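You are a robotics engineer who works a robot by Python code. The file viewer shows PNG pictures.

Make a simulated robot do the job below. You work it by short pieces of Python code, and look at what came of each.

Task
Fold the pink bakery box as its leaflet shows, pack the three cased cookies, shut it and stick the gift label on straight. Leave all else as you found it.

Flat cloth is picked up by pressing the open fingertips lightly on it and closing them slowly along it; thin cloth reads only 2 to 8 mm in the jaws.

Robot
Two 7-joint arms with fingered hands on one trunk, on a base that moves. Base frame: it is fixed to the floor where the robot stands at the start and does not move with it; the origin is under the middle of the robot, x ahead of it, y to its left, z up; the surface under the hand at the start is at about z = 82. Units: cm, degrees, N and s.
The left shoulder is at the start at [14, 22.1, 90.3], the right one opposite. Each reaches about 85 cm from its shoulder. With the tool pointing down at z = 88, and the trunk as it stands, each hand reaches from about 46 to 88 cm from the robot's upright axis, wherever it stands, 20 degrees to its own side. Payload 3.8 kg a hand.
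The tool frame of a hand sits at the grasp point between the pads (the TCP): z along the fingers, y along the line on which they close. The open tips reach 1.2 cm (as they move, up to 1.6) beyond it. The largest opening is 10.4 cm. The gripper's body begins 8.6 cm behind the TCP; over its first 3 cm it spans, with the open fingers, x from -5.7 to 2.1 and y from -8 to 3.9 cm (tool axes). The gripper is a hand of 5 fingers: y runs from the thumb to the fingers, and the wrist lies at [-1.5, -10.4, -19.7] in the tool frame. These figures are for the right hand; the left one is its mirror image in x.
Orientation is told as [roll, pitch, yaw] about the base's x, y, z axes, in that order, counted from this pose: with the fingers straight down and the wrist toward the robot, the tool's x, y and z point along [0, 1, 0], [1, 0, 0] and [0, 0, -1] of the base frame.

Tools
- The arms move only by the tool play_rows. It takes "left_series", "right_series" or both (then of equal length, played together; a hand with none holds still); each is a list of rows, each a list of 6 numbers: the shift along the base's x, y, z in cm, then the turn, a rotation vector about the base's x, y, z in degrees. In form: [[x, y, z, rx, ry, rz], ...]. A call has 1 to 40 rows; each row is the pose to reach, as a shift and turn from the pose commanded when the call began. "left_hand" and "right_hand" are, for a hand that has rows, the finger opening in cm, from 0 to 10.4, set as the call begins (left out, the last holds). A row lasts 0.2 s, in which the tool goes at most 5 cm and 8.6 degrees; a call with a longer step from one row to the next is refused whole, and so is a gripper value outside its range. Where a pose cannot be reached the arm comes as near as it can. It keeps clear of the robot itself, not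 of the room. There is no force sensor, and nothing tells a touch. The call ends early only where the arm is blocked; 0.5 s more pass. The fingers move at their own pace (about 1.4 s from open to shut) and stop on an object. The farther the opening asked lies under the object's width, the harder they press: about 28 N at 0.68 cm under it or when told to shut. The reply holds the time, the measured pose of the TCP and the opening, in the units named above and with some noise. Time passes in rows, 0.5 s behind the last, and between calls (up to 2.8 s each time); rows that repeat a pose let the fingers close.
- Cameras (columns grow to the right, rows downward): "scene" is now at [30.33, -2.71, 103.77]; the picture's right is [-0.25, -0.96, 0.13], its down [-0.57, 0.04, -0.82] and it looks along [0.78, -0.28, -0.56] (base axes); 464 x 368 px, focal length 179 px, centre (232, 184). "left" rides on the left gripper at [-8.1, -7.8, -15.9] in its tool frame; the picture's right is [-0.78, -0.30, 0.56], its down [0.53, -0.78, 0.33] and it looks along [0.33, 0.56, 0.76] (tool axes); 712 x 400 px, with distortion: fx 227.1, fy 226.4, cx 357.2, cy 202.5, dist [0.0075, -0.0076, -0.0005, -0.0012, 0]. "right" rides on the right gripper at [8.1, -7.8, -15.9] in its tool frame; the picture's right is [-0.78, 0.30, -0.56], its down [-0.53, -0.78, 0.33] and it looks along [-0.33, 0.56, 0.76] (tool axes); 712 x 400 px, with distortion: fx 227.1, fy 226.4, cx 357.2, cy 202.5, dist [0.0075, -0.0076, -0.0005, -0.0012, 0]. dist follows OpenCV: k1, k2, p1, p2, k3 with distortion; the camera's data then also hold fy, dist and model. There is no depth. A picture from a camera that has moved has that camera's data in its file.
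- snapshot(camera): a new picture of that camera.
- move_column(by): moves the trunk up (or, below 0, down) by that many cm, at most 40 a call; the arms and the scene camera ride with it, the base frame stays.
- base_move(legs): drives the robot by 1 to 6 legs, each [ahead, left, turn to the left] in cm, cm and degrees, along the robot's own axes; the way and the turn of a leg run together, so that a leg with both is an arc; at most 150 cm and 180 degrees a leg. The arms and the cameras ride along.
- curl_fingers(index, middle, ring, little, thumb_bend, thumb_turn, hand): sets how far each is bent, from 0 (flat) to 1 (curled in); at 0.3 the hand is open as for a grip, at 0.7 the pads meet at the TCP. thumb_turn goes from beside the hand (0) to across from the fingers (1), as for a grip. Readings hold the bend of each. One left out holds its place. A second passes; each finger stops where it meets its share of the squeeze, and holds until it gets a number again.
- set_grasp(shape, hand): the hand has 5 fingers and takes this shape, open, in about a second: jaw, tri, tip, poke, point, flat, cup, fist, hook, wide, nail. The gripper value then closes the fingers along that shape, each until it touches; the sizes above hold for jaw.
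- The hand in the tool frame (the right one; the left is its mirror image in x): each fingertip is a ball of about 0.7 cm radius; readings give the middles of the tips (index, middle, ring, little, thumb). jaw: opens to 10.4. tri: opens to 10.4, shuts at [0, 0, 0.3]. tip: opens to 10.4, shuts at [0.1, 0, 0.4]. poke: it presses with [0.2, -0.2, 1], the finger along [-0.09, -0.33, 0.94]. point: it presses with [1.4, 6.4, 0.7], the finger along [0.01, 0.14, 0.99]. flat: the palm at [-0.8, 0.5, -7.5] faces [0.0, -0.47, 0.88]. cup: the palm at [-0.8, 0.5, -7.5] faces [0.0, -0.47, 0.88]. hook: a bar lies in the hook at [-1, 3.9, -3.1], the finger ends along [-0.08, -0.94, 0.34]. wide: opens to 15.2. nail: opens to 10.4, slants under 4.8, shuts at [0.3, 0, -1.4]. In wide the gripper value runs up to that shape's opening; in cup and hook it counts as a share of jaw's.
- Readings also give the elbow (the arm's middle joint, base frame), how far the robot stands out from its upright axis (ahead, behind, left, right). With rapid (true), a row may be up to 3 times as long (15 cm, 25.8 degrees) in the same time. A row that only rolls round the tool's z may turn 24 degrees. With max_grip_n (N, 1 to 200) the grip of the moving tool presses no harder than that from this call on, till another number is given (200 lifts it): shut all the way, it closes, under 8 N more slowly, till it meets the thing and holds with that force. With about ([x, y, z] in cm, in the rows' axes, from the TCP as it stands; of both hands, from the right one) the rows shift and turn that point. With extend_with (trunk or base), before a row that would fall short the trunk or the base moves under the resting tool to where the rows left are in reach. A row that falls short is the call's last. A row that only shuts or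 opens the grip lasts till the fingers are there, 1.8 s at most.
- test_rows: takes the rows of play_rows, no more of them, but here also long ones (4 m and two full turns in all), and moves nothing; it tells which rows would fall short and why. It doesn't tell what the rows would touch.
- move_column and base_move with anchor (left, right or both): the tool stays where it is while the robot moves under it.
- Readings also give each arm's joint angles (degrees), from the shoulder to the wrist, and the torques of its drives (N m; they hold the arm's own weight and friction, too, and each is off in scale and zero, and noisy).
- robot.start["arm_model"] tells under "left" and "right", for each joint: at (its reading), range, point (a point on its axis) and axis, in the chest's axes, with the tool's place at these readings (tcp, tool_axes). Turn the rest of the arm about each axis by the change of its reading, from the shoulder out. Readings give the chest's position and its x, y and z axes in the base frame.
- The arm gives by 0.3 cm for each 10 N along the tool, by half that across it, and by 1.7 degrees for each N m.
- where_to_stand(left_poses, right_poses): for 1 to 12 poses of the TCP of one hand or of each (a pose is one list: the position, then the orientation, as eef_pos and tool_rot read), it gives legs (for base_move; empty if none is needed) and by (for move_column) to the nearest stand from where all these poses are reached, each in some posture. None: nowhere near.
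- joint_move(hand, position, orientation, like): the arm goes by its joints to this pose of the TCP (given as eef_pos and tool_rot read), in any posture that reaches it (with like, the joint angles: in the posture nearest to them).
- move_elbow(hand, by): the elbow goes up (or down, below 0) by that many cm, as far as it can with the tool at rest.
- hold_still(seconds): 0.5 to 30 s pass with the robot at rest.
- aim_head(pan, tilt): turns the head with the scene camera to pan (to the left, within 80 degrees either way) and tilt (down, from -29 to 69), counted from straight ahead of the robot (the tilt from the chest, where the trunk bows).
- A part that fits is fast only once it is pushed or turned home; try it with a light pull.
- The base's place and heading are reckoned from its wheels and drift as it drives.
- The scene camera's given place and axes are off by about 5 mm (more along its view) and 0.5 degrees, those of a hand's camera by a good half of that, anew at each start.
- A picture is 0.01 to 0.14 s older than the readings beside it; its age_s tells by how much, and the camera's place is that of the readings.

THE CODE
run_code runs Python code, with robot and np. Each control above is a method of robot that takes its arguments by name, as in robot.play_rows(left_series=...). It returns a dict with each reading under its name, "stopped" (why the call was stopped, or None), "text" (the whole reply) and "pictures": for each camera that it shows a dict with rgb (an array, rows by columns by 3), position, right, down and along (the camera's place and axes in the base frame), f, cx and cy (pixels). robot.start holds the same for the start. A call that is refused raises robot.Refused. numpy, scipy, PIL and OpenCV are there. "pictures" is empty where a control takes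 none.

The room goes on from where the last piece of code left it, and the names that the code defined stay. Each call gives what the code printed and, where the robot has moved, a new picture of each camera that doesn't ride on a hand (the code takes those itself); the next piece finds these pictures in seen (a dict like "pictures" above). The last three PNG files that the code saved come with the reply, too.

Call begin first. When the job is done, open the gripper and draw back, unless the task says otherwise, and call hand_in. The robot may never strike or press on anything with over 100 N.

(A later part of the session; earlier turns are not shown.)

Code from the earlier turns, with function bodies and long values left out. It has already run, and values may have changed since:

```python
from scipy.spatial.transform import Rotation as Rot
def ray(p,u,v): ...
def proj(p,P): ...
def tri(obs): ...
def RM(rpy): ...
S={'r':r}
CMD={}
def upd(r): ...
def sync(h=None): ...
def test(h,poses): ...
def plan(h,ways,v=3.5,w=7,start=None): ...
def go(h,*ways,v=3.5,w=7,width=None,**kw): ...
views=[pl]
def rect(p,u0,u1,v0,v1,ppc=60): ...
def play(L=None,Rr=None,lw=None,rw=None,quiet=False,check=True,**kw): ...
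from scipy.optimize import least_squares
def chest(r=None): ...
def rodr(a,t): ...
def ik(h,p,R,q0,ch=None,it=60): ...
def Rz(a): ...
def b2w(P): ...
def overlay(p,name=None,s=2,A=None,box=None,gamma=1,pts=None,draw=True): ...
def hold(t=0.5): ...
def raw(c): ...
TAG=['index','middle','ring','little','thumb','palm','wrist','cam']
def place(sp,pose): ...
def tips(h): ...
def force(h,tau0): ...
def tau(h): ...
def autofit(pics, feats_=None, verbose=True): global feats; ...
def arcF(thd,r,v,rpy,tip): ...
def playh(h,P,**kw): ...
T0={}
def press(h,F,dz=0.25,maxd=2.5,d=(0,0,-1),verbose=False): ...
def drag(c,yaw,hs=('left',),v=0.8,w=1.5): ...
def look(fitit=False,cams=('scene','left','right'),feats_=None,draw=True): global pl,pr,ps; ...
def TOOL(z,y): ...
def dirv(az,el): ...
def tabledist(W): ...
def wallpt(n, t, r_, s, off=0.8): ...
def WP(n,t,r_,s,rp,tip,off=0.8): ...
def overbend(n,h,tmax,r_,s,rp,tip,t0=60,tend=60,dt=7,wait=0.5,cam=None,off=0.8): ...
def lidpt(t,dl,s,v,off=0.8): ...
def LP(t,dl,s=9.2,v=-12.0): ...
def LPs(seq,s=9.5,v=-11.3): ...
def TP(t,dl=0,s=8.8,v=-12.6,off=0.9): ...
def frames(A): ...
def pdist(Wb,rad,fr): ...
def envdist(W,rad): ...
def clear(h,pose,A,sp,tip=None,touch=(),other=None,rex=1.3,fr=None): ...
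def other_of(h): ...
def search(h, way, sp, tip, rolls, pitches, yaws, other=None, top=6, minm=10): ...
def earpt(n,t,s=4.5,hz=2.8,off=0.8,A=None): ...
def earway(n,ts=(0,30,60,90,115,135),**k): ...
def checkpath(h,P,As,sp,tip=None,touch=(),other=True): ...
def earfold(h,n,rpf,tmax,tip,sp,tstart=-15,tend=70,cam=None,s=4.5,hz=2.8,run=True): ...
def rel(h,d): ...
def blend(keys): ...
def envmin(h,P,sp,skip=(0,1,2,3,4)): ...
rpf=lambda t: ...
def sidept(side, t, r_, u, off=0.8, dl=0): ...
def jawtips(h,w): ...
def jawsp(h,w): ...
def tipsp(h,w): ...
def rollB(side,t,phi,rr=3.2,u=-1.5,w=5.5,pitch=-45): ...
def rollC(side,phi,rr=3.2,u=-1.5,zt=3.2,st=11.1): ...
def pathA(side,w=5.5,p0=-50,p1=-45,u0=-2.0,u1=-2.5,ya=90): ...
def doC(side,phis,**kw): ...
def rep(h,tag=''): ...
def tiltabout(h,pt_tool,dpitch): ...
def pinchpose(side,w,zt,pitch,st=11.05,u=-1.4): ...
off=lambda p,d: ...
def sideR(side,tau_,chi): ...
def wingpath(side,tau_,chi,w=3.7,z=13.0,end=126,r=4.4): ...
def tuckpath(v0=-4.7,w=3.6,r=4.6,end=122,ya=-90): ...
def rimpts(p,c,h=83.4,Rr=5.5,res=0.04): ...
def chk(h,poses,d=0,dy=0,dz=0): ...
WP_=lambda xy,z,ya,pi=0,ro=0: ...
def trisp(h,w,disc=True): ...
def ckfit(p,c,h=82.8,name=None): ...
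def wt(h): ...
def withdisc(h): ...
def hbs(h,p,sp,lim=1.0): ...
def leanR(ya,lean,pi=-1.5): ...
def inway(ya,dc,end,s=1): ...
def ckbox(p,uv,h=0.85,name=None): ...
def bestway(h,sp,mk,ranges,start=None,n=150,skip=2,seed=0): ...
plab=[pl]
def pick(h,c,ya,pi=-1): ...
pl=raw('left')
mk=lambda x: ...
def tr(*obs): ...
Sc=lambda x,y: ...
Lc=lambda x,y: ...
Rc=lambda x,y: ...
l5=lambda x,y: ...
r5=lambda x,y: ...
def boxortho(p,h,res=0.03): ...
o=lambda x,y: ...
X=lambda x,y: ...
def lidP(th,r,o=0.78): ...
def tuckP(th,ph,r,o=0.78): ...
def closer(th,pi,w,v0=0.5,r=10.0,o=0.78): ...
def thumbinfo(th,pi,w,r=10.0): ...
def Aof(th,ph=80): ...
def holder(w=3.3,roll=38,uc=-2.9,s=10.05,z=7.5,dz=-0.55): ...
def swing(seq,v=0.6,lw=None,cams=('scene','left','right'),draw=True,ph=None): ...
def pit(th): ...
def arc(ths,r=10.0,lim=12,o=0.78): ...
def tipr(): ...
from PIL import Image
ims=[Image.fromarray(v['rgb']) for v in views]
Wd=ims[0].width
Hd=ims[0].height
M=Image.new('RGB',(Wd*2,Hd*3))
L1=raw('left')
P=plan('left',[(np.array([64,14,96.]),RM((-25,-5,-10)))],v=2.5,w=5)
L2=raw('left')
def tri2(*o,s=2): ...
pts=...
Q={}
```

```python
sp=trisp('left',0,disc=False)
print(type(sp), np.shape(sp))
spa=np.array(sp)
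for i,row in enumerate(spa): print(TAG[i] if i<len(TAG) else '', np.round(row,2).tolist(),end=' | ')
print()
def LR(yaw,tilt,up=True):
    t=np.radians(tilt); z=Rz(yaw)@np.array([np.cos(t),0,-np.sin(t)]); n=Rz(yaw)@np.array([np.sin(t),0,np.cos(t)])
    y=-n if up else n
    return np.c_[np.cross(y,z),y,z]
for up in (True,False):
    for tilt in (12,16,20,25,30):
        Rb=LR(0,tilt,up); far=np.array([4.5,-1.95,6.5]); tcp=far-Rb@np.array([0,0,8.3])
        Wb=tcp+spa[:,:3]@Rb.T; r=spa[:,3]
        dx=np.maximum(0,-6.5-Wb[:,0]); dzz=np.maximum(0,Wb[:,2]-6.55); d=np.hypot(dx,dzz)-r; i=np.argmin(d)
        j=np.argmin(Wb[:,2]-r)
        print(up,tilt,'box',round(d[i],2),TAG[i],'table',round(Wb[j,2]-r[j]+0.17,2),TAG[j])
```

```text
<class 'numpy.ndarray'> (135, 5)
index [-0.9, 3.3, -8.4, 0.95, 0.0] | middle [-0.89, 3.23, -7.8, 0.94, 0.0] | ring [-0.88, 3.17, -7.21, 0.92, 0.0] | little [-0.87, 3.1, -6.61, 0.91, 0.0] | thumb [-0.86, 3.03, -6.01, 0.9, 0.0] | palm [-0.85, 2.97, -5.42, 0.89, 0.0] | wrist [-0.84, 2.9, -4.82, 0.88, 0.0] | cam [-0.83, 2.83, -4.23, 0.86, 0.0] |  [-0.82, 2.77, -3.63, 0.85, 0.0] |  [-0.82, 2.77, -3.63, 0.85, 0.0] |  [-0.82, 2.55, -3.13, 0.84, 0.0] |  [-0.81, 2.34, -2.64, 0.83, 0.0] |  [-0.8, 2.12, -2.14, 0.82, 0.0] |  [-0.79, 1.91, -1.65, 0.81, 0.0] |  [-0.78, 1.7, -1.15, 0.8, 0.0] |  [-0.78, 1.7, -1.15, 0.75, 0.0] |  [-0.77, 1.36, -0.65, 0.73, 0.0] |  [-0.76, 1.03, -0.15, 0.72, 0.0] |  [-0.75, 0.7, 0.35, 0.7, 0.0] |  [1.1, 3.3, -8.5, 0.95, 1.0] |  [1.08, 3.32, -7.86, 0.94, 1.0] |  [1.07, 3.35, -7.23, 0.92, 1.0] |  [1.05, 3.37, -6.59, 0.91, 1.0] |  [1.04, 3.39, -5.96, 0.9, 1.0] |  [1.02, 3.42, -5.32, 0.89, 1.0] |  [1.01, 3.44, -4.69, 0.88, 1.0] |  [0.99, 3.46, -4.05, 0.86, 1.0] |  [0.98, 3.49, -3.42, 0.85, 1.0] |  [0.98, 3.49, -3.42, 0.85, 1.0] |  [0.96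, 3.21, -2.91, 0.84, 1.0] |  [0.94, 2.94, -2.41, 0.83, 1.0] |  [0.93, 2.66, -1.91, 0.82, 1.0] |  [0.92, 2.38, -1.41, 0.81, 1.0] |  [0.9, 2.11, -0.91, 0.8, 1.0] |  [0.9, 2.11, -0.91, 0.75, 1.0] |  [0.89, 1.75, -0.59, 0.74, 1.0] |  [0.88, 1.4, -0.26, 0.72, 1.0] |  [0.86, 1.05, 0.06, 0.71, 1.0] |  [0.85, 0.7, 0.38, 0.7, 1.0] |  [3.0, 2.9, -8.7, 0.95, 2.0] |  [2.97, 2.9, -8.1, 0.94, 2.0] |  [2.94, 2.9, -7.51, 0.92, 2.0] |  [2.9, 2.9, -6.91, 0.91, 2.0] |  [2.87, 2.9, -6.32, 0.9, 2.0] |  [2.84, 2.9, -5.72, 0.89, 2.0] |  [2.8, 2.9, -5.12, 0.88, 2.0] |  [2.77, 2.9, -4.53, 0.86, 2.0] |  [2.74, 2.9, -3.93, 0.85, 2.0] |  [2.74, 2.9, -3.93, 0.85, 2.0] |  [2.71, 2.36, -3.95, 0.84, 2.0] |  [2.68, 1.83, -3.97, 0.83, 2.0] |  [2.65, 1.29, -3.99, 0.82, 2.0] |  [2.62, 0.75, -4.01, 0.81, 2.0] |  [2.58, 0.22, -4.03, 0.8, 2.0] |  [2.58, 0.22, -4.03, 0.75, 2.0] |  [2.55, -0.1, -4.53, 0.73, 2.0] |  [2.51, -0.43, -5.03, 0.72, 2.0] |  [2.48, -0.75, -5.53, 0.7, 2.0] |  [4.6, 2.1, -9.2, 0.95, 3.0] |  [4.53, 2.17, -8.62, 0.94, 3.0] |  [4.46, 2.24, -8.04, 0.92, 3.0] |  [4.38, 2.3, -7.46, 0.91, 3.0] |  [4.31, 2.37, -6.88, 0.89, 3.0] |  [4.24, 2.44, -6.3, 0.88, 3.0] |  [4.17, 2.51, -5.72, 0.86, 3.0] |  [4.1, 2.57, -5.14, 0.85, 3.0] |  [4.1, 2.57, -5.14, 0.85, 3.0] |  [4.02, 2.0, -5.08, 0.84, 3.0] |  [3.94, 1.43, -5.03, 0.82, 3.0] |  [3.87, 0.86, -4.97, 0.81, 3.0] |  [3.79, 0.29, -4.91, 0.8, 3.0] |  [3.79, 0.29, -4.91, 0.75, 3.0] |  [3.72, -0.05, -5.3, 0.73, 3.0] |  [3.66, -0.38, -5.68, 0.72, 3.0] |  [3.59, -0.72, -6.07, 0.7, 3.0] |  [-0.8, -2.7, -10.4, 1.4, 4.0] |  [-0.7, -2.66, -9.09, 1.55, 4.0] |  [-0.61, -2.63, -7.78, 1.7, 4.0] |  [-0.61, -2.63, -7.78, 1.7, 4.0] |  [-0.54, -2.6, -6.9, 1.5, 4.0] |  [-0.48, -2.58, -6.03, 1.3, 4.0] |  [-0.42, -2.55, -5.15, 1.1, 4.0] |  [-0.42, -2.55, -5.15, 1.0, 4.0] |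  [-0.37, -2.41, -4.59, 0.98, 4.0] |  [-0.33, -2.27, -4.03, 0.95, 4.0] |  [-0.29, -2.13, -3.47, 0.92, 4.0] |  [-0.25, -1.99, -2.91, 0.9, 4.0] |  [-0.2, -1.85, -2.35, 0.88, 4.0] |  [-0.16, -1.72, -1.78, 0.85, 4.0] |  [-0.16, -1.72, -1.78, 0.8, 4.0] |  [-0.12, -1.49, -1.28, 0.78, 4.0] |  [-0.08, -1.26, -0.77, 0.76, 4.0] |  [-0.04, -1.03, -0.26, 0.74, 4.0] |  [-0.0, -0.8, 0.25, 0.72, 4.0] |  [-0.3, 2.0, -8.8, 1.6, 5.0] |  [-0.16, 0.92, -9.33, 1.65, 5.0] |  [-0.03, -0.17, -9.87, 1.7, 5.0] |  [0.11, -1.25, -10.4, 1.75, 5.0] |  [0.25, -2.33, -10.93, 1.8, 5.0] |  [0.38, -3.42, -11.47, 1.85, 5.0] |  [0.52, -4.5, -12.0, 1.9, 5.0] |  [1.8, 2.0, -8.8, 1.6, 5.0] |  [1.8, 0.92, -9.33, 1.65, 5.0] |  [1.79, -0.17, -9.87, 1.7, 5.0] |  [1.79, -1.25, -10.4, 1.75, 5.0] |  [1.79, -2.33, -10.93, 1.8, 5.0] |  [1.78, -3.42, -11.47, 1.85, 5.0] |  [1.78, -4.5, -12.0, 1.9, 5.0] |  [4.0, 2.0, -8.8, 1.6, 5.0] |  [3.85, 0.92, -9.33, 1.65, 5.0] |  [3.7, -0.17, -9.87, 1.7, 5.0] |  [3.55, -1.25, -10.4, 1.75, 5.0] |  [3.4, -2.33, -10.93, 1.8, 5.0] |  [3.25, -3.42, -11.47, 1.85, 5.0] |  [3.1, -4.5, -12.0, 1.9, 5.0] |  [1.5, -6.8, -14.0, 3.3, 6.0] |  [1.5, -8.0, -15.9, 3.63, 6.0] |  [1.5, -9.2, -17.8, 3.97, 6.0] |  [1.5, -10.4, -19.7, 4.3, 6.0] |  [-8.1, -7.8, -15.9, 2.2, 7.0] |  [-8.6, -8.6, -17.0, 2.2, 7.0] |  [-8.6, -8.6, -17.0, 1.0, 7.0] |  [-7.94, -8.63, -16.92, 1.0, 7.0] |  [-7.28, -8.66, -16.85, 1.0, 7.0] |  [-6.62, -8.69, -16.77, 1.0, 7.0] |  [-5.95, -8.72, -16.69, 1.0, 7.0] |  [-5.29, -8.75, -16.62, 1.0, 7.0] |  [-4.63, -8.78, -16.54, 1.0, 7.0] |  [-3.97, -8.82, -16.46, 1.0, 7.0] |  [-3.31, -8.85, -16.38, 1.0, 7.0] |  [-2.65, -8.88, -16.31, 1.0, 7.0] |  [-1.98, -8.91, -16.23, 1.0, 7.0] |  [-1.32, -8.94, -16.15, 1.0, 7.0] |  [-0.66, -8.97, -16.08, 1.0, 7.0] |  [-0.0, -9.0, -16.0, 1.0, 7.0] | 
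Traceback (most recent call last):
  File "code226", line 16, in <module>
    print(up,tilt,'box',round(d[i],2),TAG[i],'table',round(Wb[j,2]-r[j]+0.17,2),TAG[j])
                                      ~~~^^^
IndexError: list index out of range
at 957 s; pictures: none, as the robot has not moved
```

```python
for up in (True,False):
    for tilt in (12,16,20,25,30):
        Rb=LR(0,tilt,up); far=np.array([4.5,-1.95,6.5]); tcp=far-Rb@np.array([0,0,8.3])
        Wb=tcp+spa[:,:3]@Rb.T; r=spa[:,3]
        dx=np.maximum(0,-6.5-Wb[:,0]); dzz=np.maximum(0,Wb[:,2]-6.55); d=np.hypot(dx,dzz)-r; i=np.argmin(d)
        j=np.argmin(Wb[:,2]-r)
        print(up,tilt,'box',round(d[i],2),TAG[int(spa[i,4])],'table',round(Wb[j,2]-r[j]+0.17,2),TAG[int(spa[j,4])])
ch=chest(); print(ch)
def iks2(h,p,R,ch,n=14):
    rng=np.random.default_rng(0); rg=np.array(robot.start['arm_model'][h]['range']); out=[]
    for k in range(n):
        q0=rg[:,0]+(rg[:,1]-rg[:,0])*(0.15+0.7*rng.random(7))
        q,e,m=ik(h,np.array(p,float),R,q0,ch)
        if e<0.2 and not any(np.abs(q-o[0]).max()<15 for o in out): out.append((q,m))
    return [(np.round(q).astype(int).tolist(),round(float(m))) for q,m in sorted(out,key=lambda x:-x[1])]
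for up in (True,False):
    Rp=LR(0,0,up); Rb=Rz(15)@LR(0,22,up); pb_=b2w((4.5,-1.95,6.5))-Rb@np.array([0,0,8.3])
    for dx,dz in ((0,0),(-12,0),(0,15),(-6,10),(0,-10)):
        c2=(np.array(ch[0])+np.array([dx,0.1*dx,dz]),ch[1])
        print(up,dx,dz,'pick',iks2('left',(52.7,-4.9,89.7),Rp,c2)[:3],'\n      place',iks2('left',pb_,Rb,c2)[:3])
print(S['r']['left_joint angles'])
```

```text
True 12 box -0.82 middle table 4.84 middle
True 16 box -0.7 middle table 5.7 middle
True 20 box 0.03 middle table 6.55 middle
True 25 box 0.99 middle table 7.61 middle
True 30 box 1.93 middle table 8.65 middle
False 12 box -0.53 thumb table -1.98 wrist
False 16 box 0.23 thumb table 0.09 wrist
False 20 box 0.94 thumb table 2.17 wrist
False 25 box 1.81 thumb table 4.78 wrist
False 30 box 2.56 thumb table 7.36 wrist
(array([ 15.57, -40.27, 111.57]), array([[ 0.98, -0.1 ,  0.18],
       [ 0.1 ,  0.99,  0.02],
       [-0.19, -0.  ,  0.98]]))
True 0 0 pick [] 
      place [([110, 17, -103, 95, -114, 78, 92], 37), ([96, 18, -88, 95, 54, -89, -94], 26), ([41, -23, -24, 95, 154, 105, 27], 0)]
True -12 0 pick [([49, 87, -58, 129, 28, -40, -116], 15), ([27, 86, -36, 129, 28, -41, -118], 15), ([0, 53, 3, 129, -147, 57, 28], 15)] 
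      place [([93, 5, -80, 59, 51, -80, -116], 28), ([104, 5, -100, 59, -111, 71, 70], 28)]
True 0 15 pick [([20, 88, -66, 129, -31, -40, -72], 15), ([-11, 86, -34, 129, -30, -39, -74], 15), ([-27, 6, 17, 129, -148, 42, -22], 15)] 
      place [([79, 15, -92, 86, 38, -78, -92], 37), ([88, 14, -103, 86, -134, 73, 94], 30), ([26, -22, -22, 86, 150, 82, 31], 1)]
True -6 10 pick [([31, 87, -62, 129, -8, -36, -89], 15), ([7, 86, -37, 129, -6, -36, -92], 15), ([-16, 21, 12, 129, -154, 50, -2], 10)] 
      place [([80, 11, -83, 75, 40, -79, -104], 34), ([96, 10, -104, 75, -123, 69, 85], 33), ([42, -23, -17, 75, 154, 85, 30], 0)]
True 0 -10 pick [] 
      place [([120, 17, -98, 93, -103, 84, 86], 31), ([110, 17, -87, 93, 68, -92, -96], 23)]
False 0 0 pick [([-26, 14, 15, 116, 6, 47, 18], 28), ([-1, 79, -46, 116, 77, 88, -30], 27), ([-22, 3, 21, 116, -12, 47, 32], 26)] 
      place [([30, 10, -53, 101, -77, -63, 81], 33), ([24, 4, -45, 101, 96, 55, -100], 27), ([119, -10, -147, 101, -162, 107, -31], 0)]
False -12 0 pick [([-3, 26, 1, 99, 23, 42, 4], 45), ([7, 57, -30, 99, 66, 62, -21], 45), ([-2, 17, 8, 99, 4, 40, 18], 40)] 
      place [([50, 5, -55, 74, -71, -58, 94], 28), ([43, -2, -42, 74, 98, 49, -89], 21)]
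False 0 15 pick [([-13, 18, 2, 80, 10, 71, 11], 41), ([-8, 40, -25, 80, 42, 80, -8], 35), ([15, 55, -68, 80, -111, -96, 161], 11)] 
      place [([32, 9, -63, 74, -88, -69, 109], 32), ([21, 1, -46, 74, 74, 58, -69], 24)]
False -6 10 pick [([-2, 45, -27, 86, 50, 71, -12], 44), ([-8, 18, 4, 86, 10, 59, 12], 41), ([-7, 8, 13, 86, -7, 59, 23], 31)] 
      place [([40, 7, -60, 72, -81, -64, 106], 30), ([30, -1, -44, 72, 82, 53, -75], 22)]
False 0 -10 pick [([-26, 9, 23, 133, -5, 31, 33], 11), ([-30, 20, 21, 133, 18, 32, 12], 11), ([45, 98, -86, 133, 87, 87, -32], 11)] 
      place [([37, 8, -50, 111, -65, -65, 64], 31), ([35, 6, -48, 111, 114, 63, -117], 29), ([135, -4, -140, 111, -157, 103, -36], 7)]
[79.4, 73.2, -56.4, 59.0, 120.1, -73.9, -28.5]
at 957 s; pictures: none, as the robot has not moved
```

```python
upd(robot.move_column(by=10)); print(S['r']['stopped'],S['r']['chest position'],S['r']['left_eef_pos'],S['r']['right_eef_pos']); sync()
upd(robot.base_move(legs=[[-6,0,0]])); print(S['r']['stopped'],S['r']['robot x, y, heading'],S['r']['chest position']); sync()
upd(robot.set_grasp(shape='tri',hand='left'))
print(S['r']['left_eef_pos'],S['r']['left_tool_rot'],S['r']['left_joint angles'],S['r']['left_fingertips'])
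Rp=LR(0,0,True)
A=(np.array([54,2,108.]),RM((0,-30,0)))
for sg in (1,-1):
    ax=A[1]@np.array([0,0.47,0.883]); ax/=np.linalg.norm(ax)
    ways=[A]+[(A[0],rodr(ax,sg*np.radians(a))@A[1]) for a in (60,120,180)]+[(np.array([50,-4.9,98.]),Rp)]
    P=plan('left',ways,v=3,w=8)
    print(sg,len(P),test('left',P[:40]).split('\n')[0][:200],chk('left',P))
```

```text
None [12.44, -40.58, 121.86] [63.96, 14.06, 105.84] [74.2, -48.3, 101.89]
None [6.71, -41.37, 5.8] [6.56, -41.29, 121.97]
[57.83, 13.34, 105.99] [-24.8, -5.1, -10.0] [62.2, 55.0, -17.6, 47.4, 88.6, -86.8, -29.4] [[-0.74, 5.51, 0.42], [0.91, 5.9, 0.38], [2.54, -0.71, -5.19], [3.63, -0.84, -5.86], [-0.03, -5.94, 0.2]]
1 34 every row is in reach [(40, 62, 70), (50, 65, 87), (43, 63, 101), (31, 58, 113), (21, 52, 123), (21, 52, 123), (21, 53, 123), (22, 53, 122), (22, 54, 122), (21, 55, 123), (21, 56, 123), (21, 57, 123), (21, 58, 123), (21, 59, 123), (21, 60, 123), (21, 61, 123), (20, 63, 124), (20, 64, 124), (20, 65, 124), (19, 66, 125), (19, 67, 125), (19, 68, 125), (19, 68, 125), (18, 69, 126), (18, 70, 126), (18, 70, 126), (17, 71, 127), (17, 71, 127), (17, 72, 127), (14, 70, 130), (12, 70, 132), (10, 70, 134), (8, 70, 136), (7, 71, 137)]
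-1 34 every row is in reach [(40, 62, 70), (50, 65, 87), (43, 63, 101), (31, 58, 113), (21, 52, 123), (21, 51, 123), (21, 50, 123), (21, 49, 123), (20, 49, 124), (20, 48, 124), (20, 47, 124), (20, 46, 124), (19, 44, 125), (19, 43, 125), (19, 41, 125), (18, 39, 126), (18, 37, 126), (18, 34, 126), (18, 32, 126), (17, 29, 127), (17, 27, 127), (17, 24, 127), (17, 20, 127), (17, 17, 127), (17, 13, 127), (17, 10, 127), (15, 5, 127), (12, 1, 127), (10, -4, 127), (14, -4, 130), (12, -5, 132), (10, -6, 134), (8, -7, 136), (7, -9, 137)]
at 961 s; pictures: scene
```

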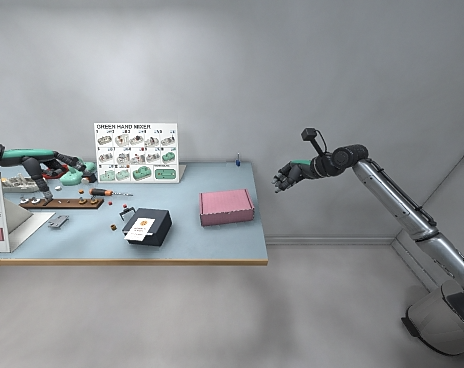

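```python
upd(robot.base_move(legs=[[-4,0,0]])); print(S['r']['stopped'],S['r']['robot x, y, heading'],S['r']['chest position']); sync()
A=(np.array([52,2,108.]),RM((0,-30,0)))
ax=A[1]@np.array([0,0.47,0.883]); ax/=np.linalg.norm(ax)
ways=[A]+[(A[0],rodr(ax,np.radians(a))@A[1]) for a in (60,120,180)]+[(np.array([49,-4.9,99.]),Rp)]
P=plan('left',ways,v=3,w=8)
play(L=P,lw=3.0)
print(S['r']['left_joint angles'],S['r']['left_fingertips'])
look(cams=('left',),draw=False)
```

```text
None [3.45, -41.36, 5.6] [2.45, -41.49, 121.89]
left pos [49.01 -4.89 99.11] rpy [146.6  90.  -33.1] err [0.01 0.01 0.11] [-0.  -0.   0.3] w 3.0 elbow [1.19, 9.5, 116.91]
[-28.1, 81.1, 10.3, 131.9, 24.6, -40.6, -120.4] [[-0.92, 2.14, 0.43], [0.91, 2.2, 0.45], [2.5, -0.69, -5.53], [3.61, -0.72, -6.24], [0.02, -2.24, 0.35]]
at 970 s; pictures: scene, left.png
```

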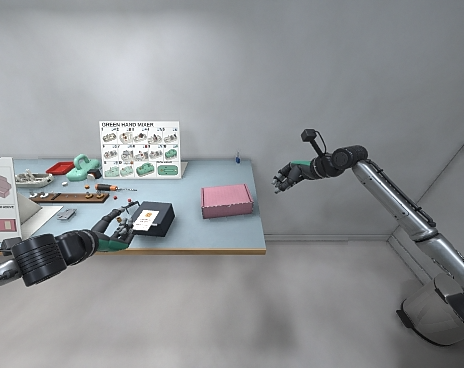

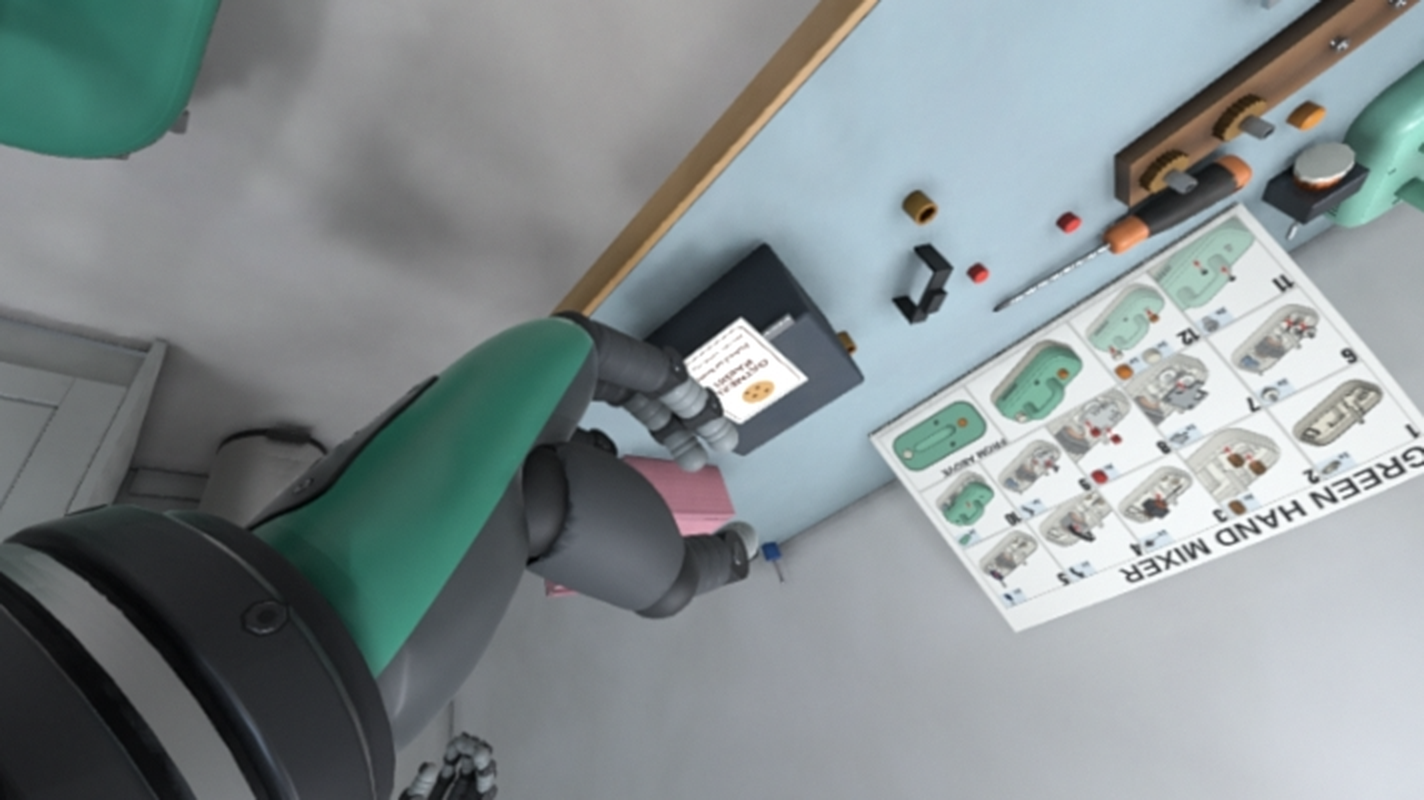

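```python
L3=pl
go('left',(np.array([48.8,-4.9,89.8]),Rp),v=1.5)
L4=raw('left'); overlay(L4,'l1',s=6,box=(290,150,470,300),draw=False,pts=np.array([Q[k] for k in Q]))
overlay(L3,'l2',s=6,box=(290,110,470,260),draw=False,pts=np.array([Q[k] for k in Q]))
```

```text
left pos [48.74 -5.   89.93] rpy [143.3  89.9 -36.6] err [-0.06 -0.1   0.13] [-0.06 -0.08  0.1 ] w 3.0 elbow [0.63, 7.52, 109.71]
at 971 s; pictures: scene, l1.png, l2.png
```

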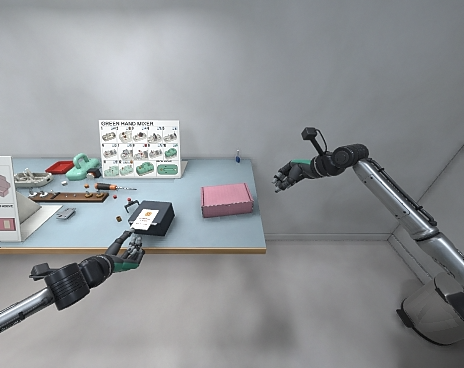

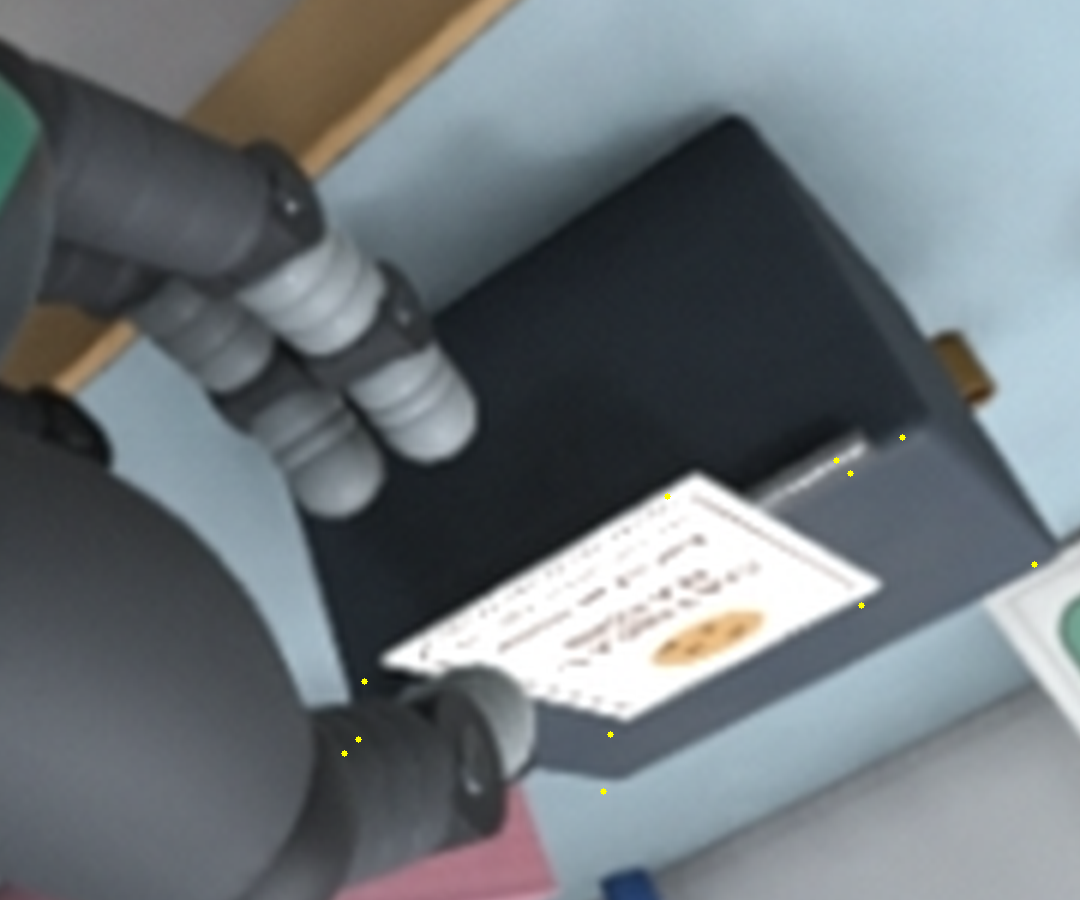

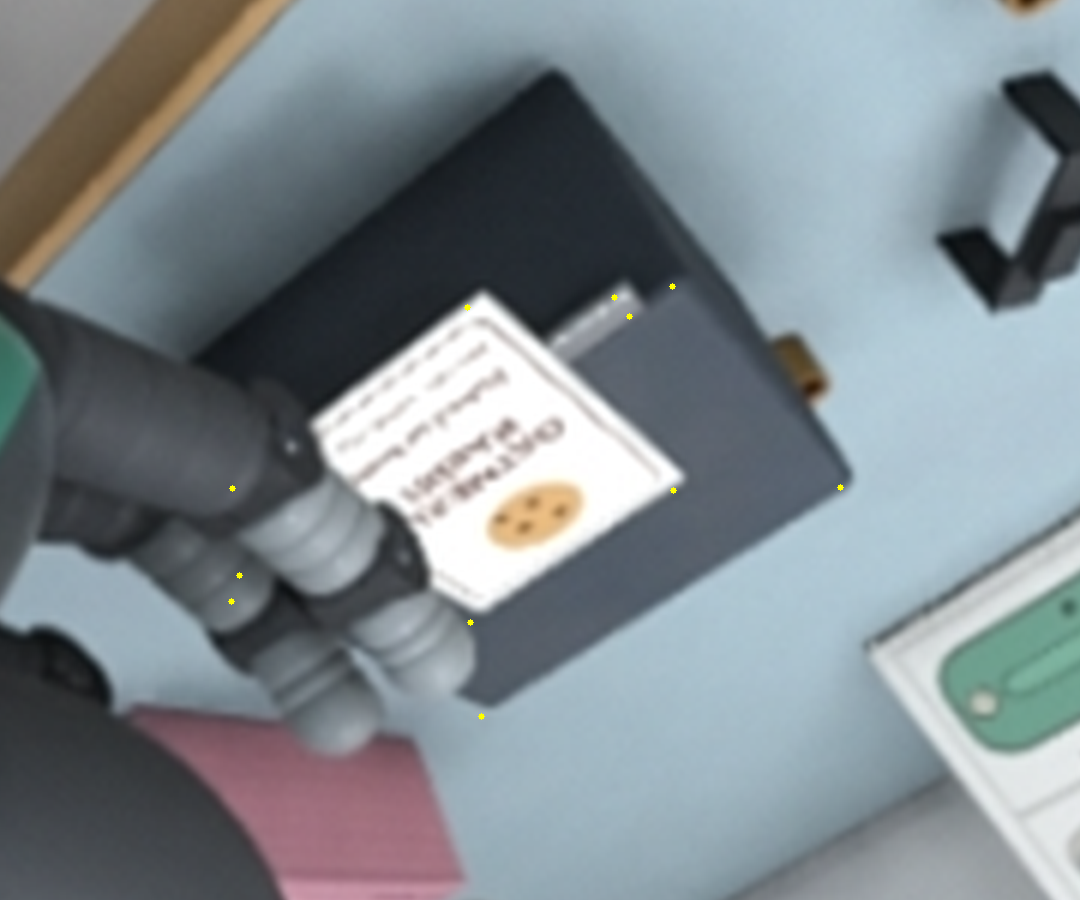

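```python
LC={'NL':(-4.5,3),'NR':(-4.5,-3),'FL':(4.5,3),'FR':(4.5,-3)}
def labpts(x): 
    Rl=Rot.from_euler('xyz',x[3:6],degrees=True).as_matrix()
    return {k:x[:3]+Rl@np.array([a,b,0]) for k,(a,b) in LC.items()}
def labfit(obs,x0,free=(0,1,2,5)):
    x0=np.array(x0,float)
    def res(d):
        x=x0.copy(); x[list(free)]+=d; Pp=labpts(x); out=[]
        for p,s,o,k,px in obs:
            q=np.ravel(proj(p,Pp[k][None]))[:2]; out+=list(q-(np.array(px)/s+np.array(o)))
        return out
    r=least_squares(res,np.zeros(len(free))); x=x0.copy(); x[list(free)]+=r.x
    print('label',x.round(2),'res px',np.round(r.fun,1)); return x
o4=(290,150);o3=(290,110)
obs=[(L4,6,o4,'NL',(698,471)),(L4,6,o4,'FL',(884,584)),(L4,6,o4,'FR',(627,720)),(L4,6,o4,'NR',(379,659)),
(L3,6,o3,'NL',(483,290)),(L3,6,o3,'FL',(686,478)),(L3,6,o3,'FR',(480,613)),(L3,6,o3,'NR',(309,425))]
LAB=labfit(obs,[56.2,-4.9,89.7,0,0,0])
labfit(obs,[56.2,-4.9,89.7,0,0,0],free=(0,1,2,3,4,5))
Tw=np.array(wt('left')); print(Tw.round(2))
print((np.array(proj(L4,Tw))[:,:2]-np.array(o4))*6)
overlay(L4,'l1',s=6,box=(290,150,470,300),draw=False,pts=np.r_[Tw,np.array(list(labpts(LAB).values()))])
```

```text
label [56.65 -4.36 89.39  0.    0.   -1.09] res px [ 1.9 -0.6 -1.2 -0.6 -0.3 -1.4  2.5 -1.7  3.2 -0.5  0.5 -0.6  0.6 -1.2
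 -8.6  6.8]
label [56.78 -4.41 89.34  0.15 -1.58 -0.91] res px [ 1.1 -1.5 -0.7  0.4  0.2 -0.6  2.3 -2.8  2.9 -0.6  0.9  0.3  1.1 -0.4
 -8.5  6.4]
[[49.17 -4.08 87.79]
 [49.19 -5.91 87.73]
 [43.21 -7.51 90.61]
 [42.51 -8.62 90.65]
 [49.09 -5.02 92.17]]
[[ 417.9   420.5 ]
 [ 322.67  479.94]
 [ -50.65  646.97]
 [-173.01  687.31]
 [ 461.25  733.18]]
at 971 s; pictures: l1.png
```

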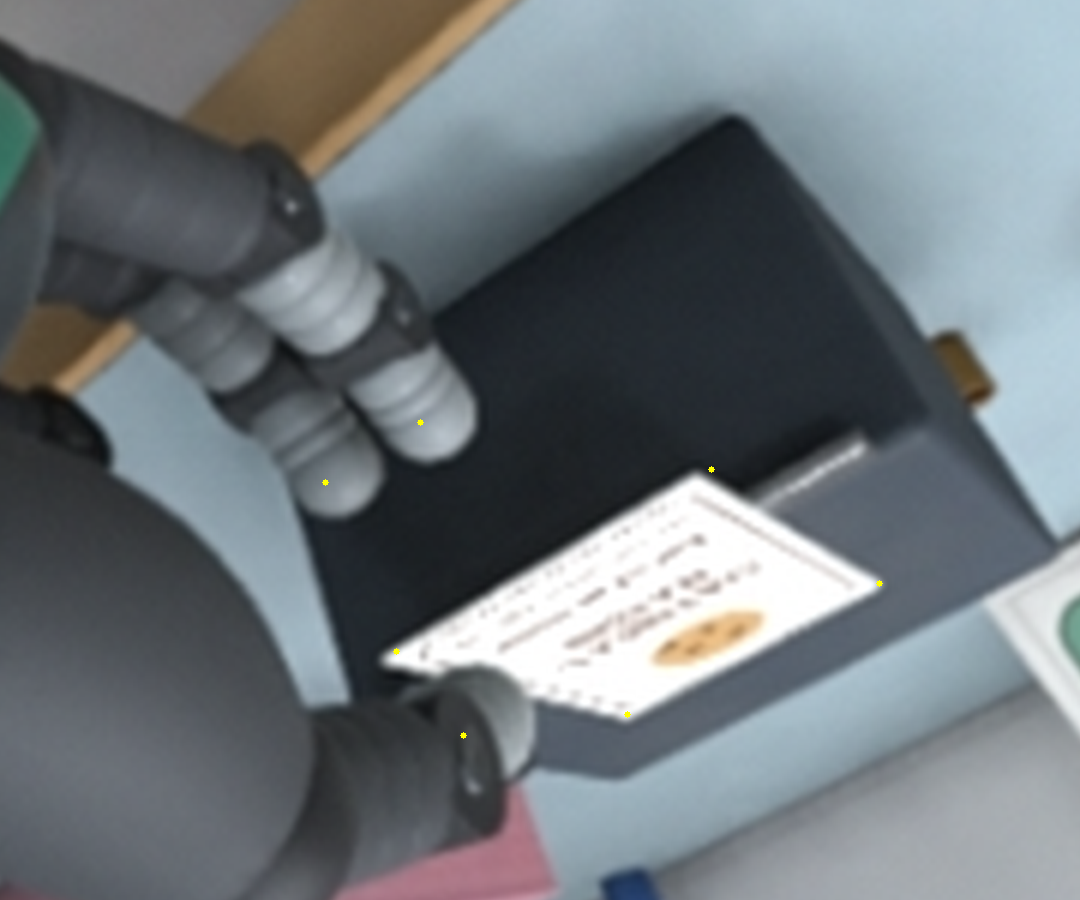

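```python
obs2=[(p,s,o,k,(px[0]-11,px[1]+10)) for p,s,o,k,px in obs[:7]]
LAB=labfit(obs2,[56.2,-4.9,89.7,0,0,0])
labfit(obs2,[56.2,-4.9,89.7,0,0,0],free=(0,1,2,3,4,5))
labfit(obs[:7],[56.2,-4.9,89.7,0,0,0])
Rp=LR(LAB[5],0,True)
ne=(labpts(LAB)['NL']+labpts(LAB)['NR'])/2; print(ne)
G=ne+Rp@np.array([0,0,0.85])
go('left',(G-Rp@np.array([0,0,2.5]),Rp),(G,Rp),v=0.6)
L5=raw('left'); overlay(L5,'l1',s=6,box=(290,150,470,300),draw=False,pts=np.r_[np.array(wt('left')),np.array(list(labpts(LAB).values()))])
print(np.round(wt('left'),2))
```

```text
label [56.24 -4.67 89.67  0.    0.   -0.39] res px [-0.4  1.2 -1.2  0.2 -0.5 -0.4  0.1  0.5  1.2 -0.4  0.4 -1.   0.4 -1.2]
label [56.32 -4.7  89.65 -0.33 -0.95 -0.36] res px [-0.8  0.5 -1.   0.7 -0.2  0.3  0.1 -0.   1.  -0.6  0.6 -0.5  0.7 -0.6]
label [56.28 -4.41 89.6   0.    0.    0.09] res px [-0.3  0.9 -1.   0.2 -0.4 -0.2  0.2  0.5  0.9 -0.4  0.2 -0.9  0.3 -0.9]
[51.74 -4.64 89.67]
left pos [52.65 -4.62 89.75] rpy [  74.4   90.  -106.2] err [0.06 0.03 0.08] [-0.   -0.   -0.21] w 3.0 elbow [3.49, 6.65, 107.98]
[[53.09 -3.7  87.61]
 [53.09 -5.53 87.55]
 [47.09 -7.06 90.44]
 [46.37 -8.16 90.47]
 [53.   -4.64 91.99]]
at 973 s; pictures: scene, l1.png
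```

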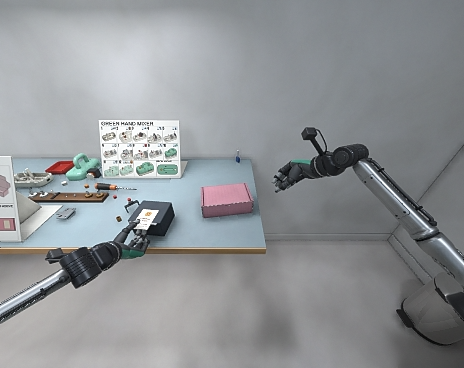

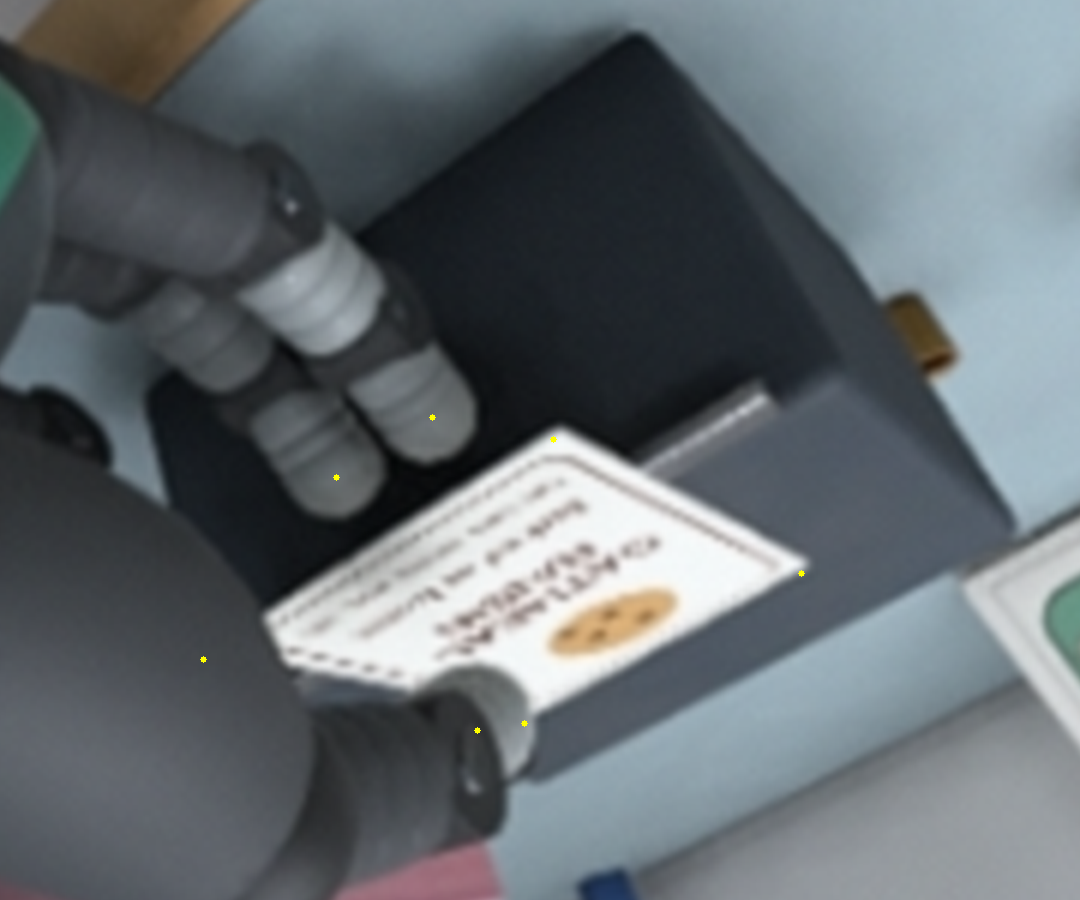

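```python
play(L=[CMD['left']]*3,lw=0.9,max_grip_n=8,quiet=True)
print(np.round(wt('left'),2)[[0,1,4]])
L6=raw('left'); overlay(L6,'l1',s=6,box=(290,150,470,300),draw=False)
T0['left']=tau('left')
play(L=[CMD['left']]*6,lw=0,max_grip_n=8,quiet=True); hold(0.5)
print(np.round(wt('left'),2)[[0,1,4]],S['r']['left_width'],S['r']['left_fingertips'],force('left',T0['left']))
L7=raw('left'); overlay(L7,'l2',s=6,box=(290,150,470,300),draw=False)
```

```text
[[52.95 -3.87 88.95]
 [52.88 -5.46 88.89]
 [52.65 -4.55 90.21]]
[[53.03 -3.79 89.25]
 [53.02 -5.45 89.25]
 [52.99 -4.72 90.4 ]] 0.0 [[-0.84, 0.51, 0.4], [0.82, 0.51, 0.41], [2.54, -0.5, -6.55], [3.77, -0.45, -6.98], [0.09, -0.64, 0.37]] [ 2.25 -0.04 -1.1 ]
at 978 s; pictures: scene, l1.png, l2.png
```

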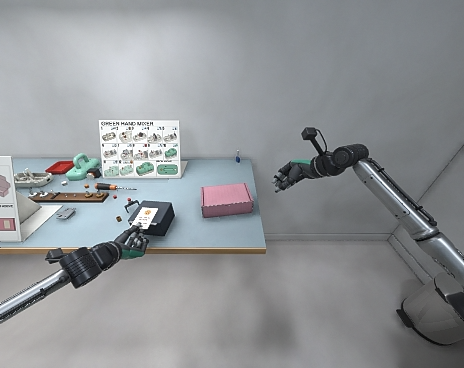

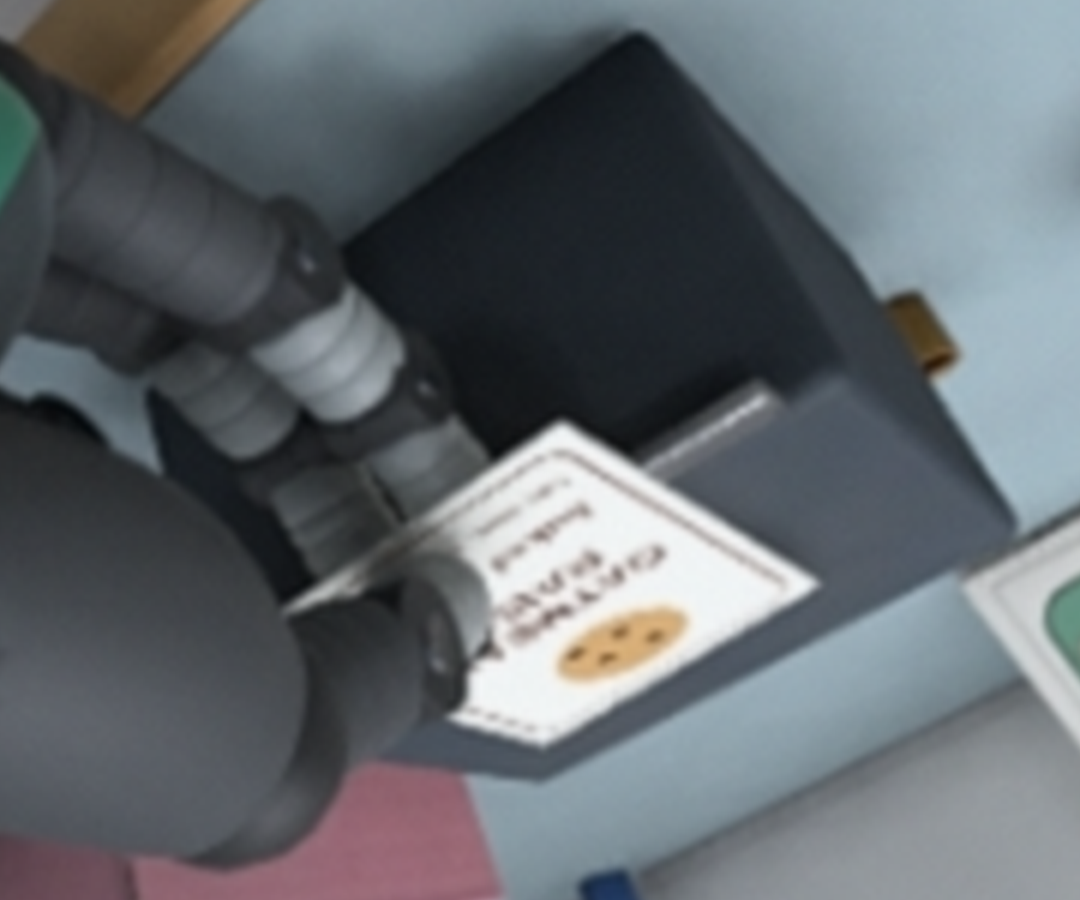

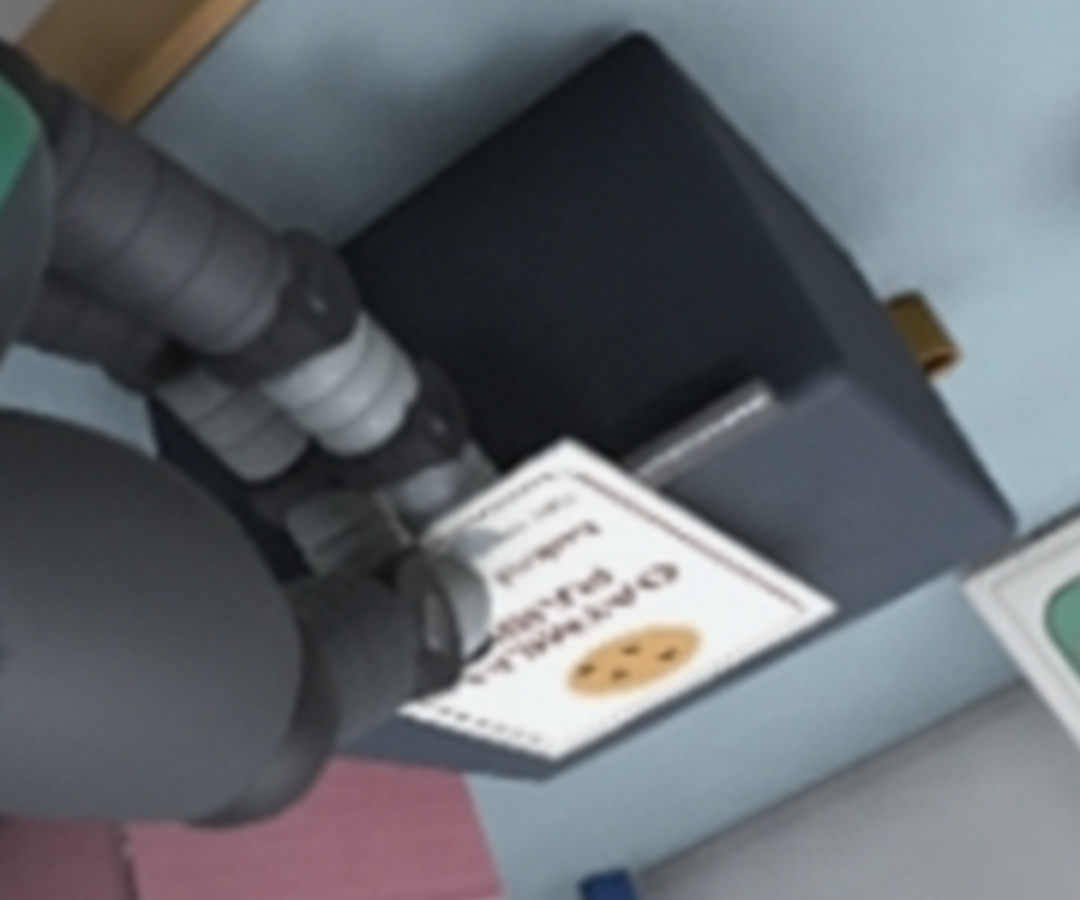

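```python
p=CMD['left']
go('left',(p[0]+np.array([-0.3,0,0.6]),p[1]),(p[0]+np.array([-1,0,2]),p[1]),v=0.3,quiet=True); print(force('left',T0['left']))
go('left',(p[0]+np.array([-1,0,6]),p[1]),v=0.7,quiet=True); print(force('left',T0['left']),S['r']['left_fingertips'])
L8=raw('left'); overlay(L8,'l2',s=6,box=(290,150,470,300),draw=False)
overlay(L8,'l1',draw=False)
```

```text
[-1.1  -0.32  0.88]
[-0.67 -1.18  0.17] [[-0.87, 0.49, 0.42], [0.88, 0.46, 0.3], [2.54, -0.5, -6.55], [3.77, -0.45, -6.98], [0.09, -0.64, 0.37]]
at 982 s; pictures: scene, l2.png, l1.png
```

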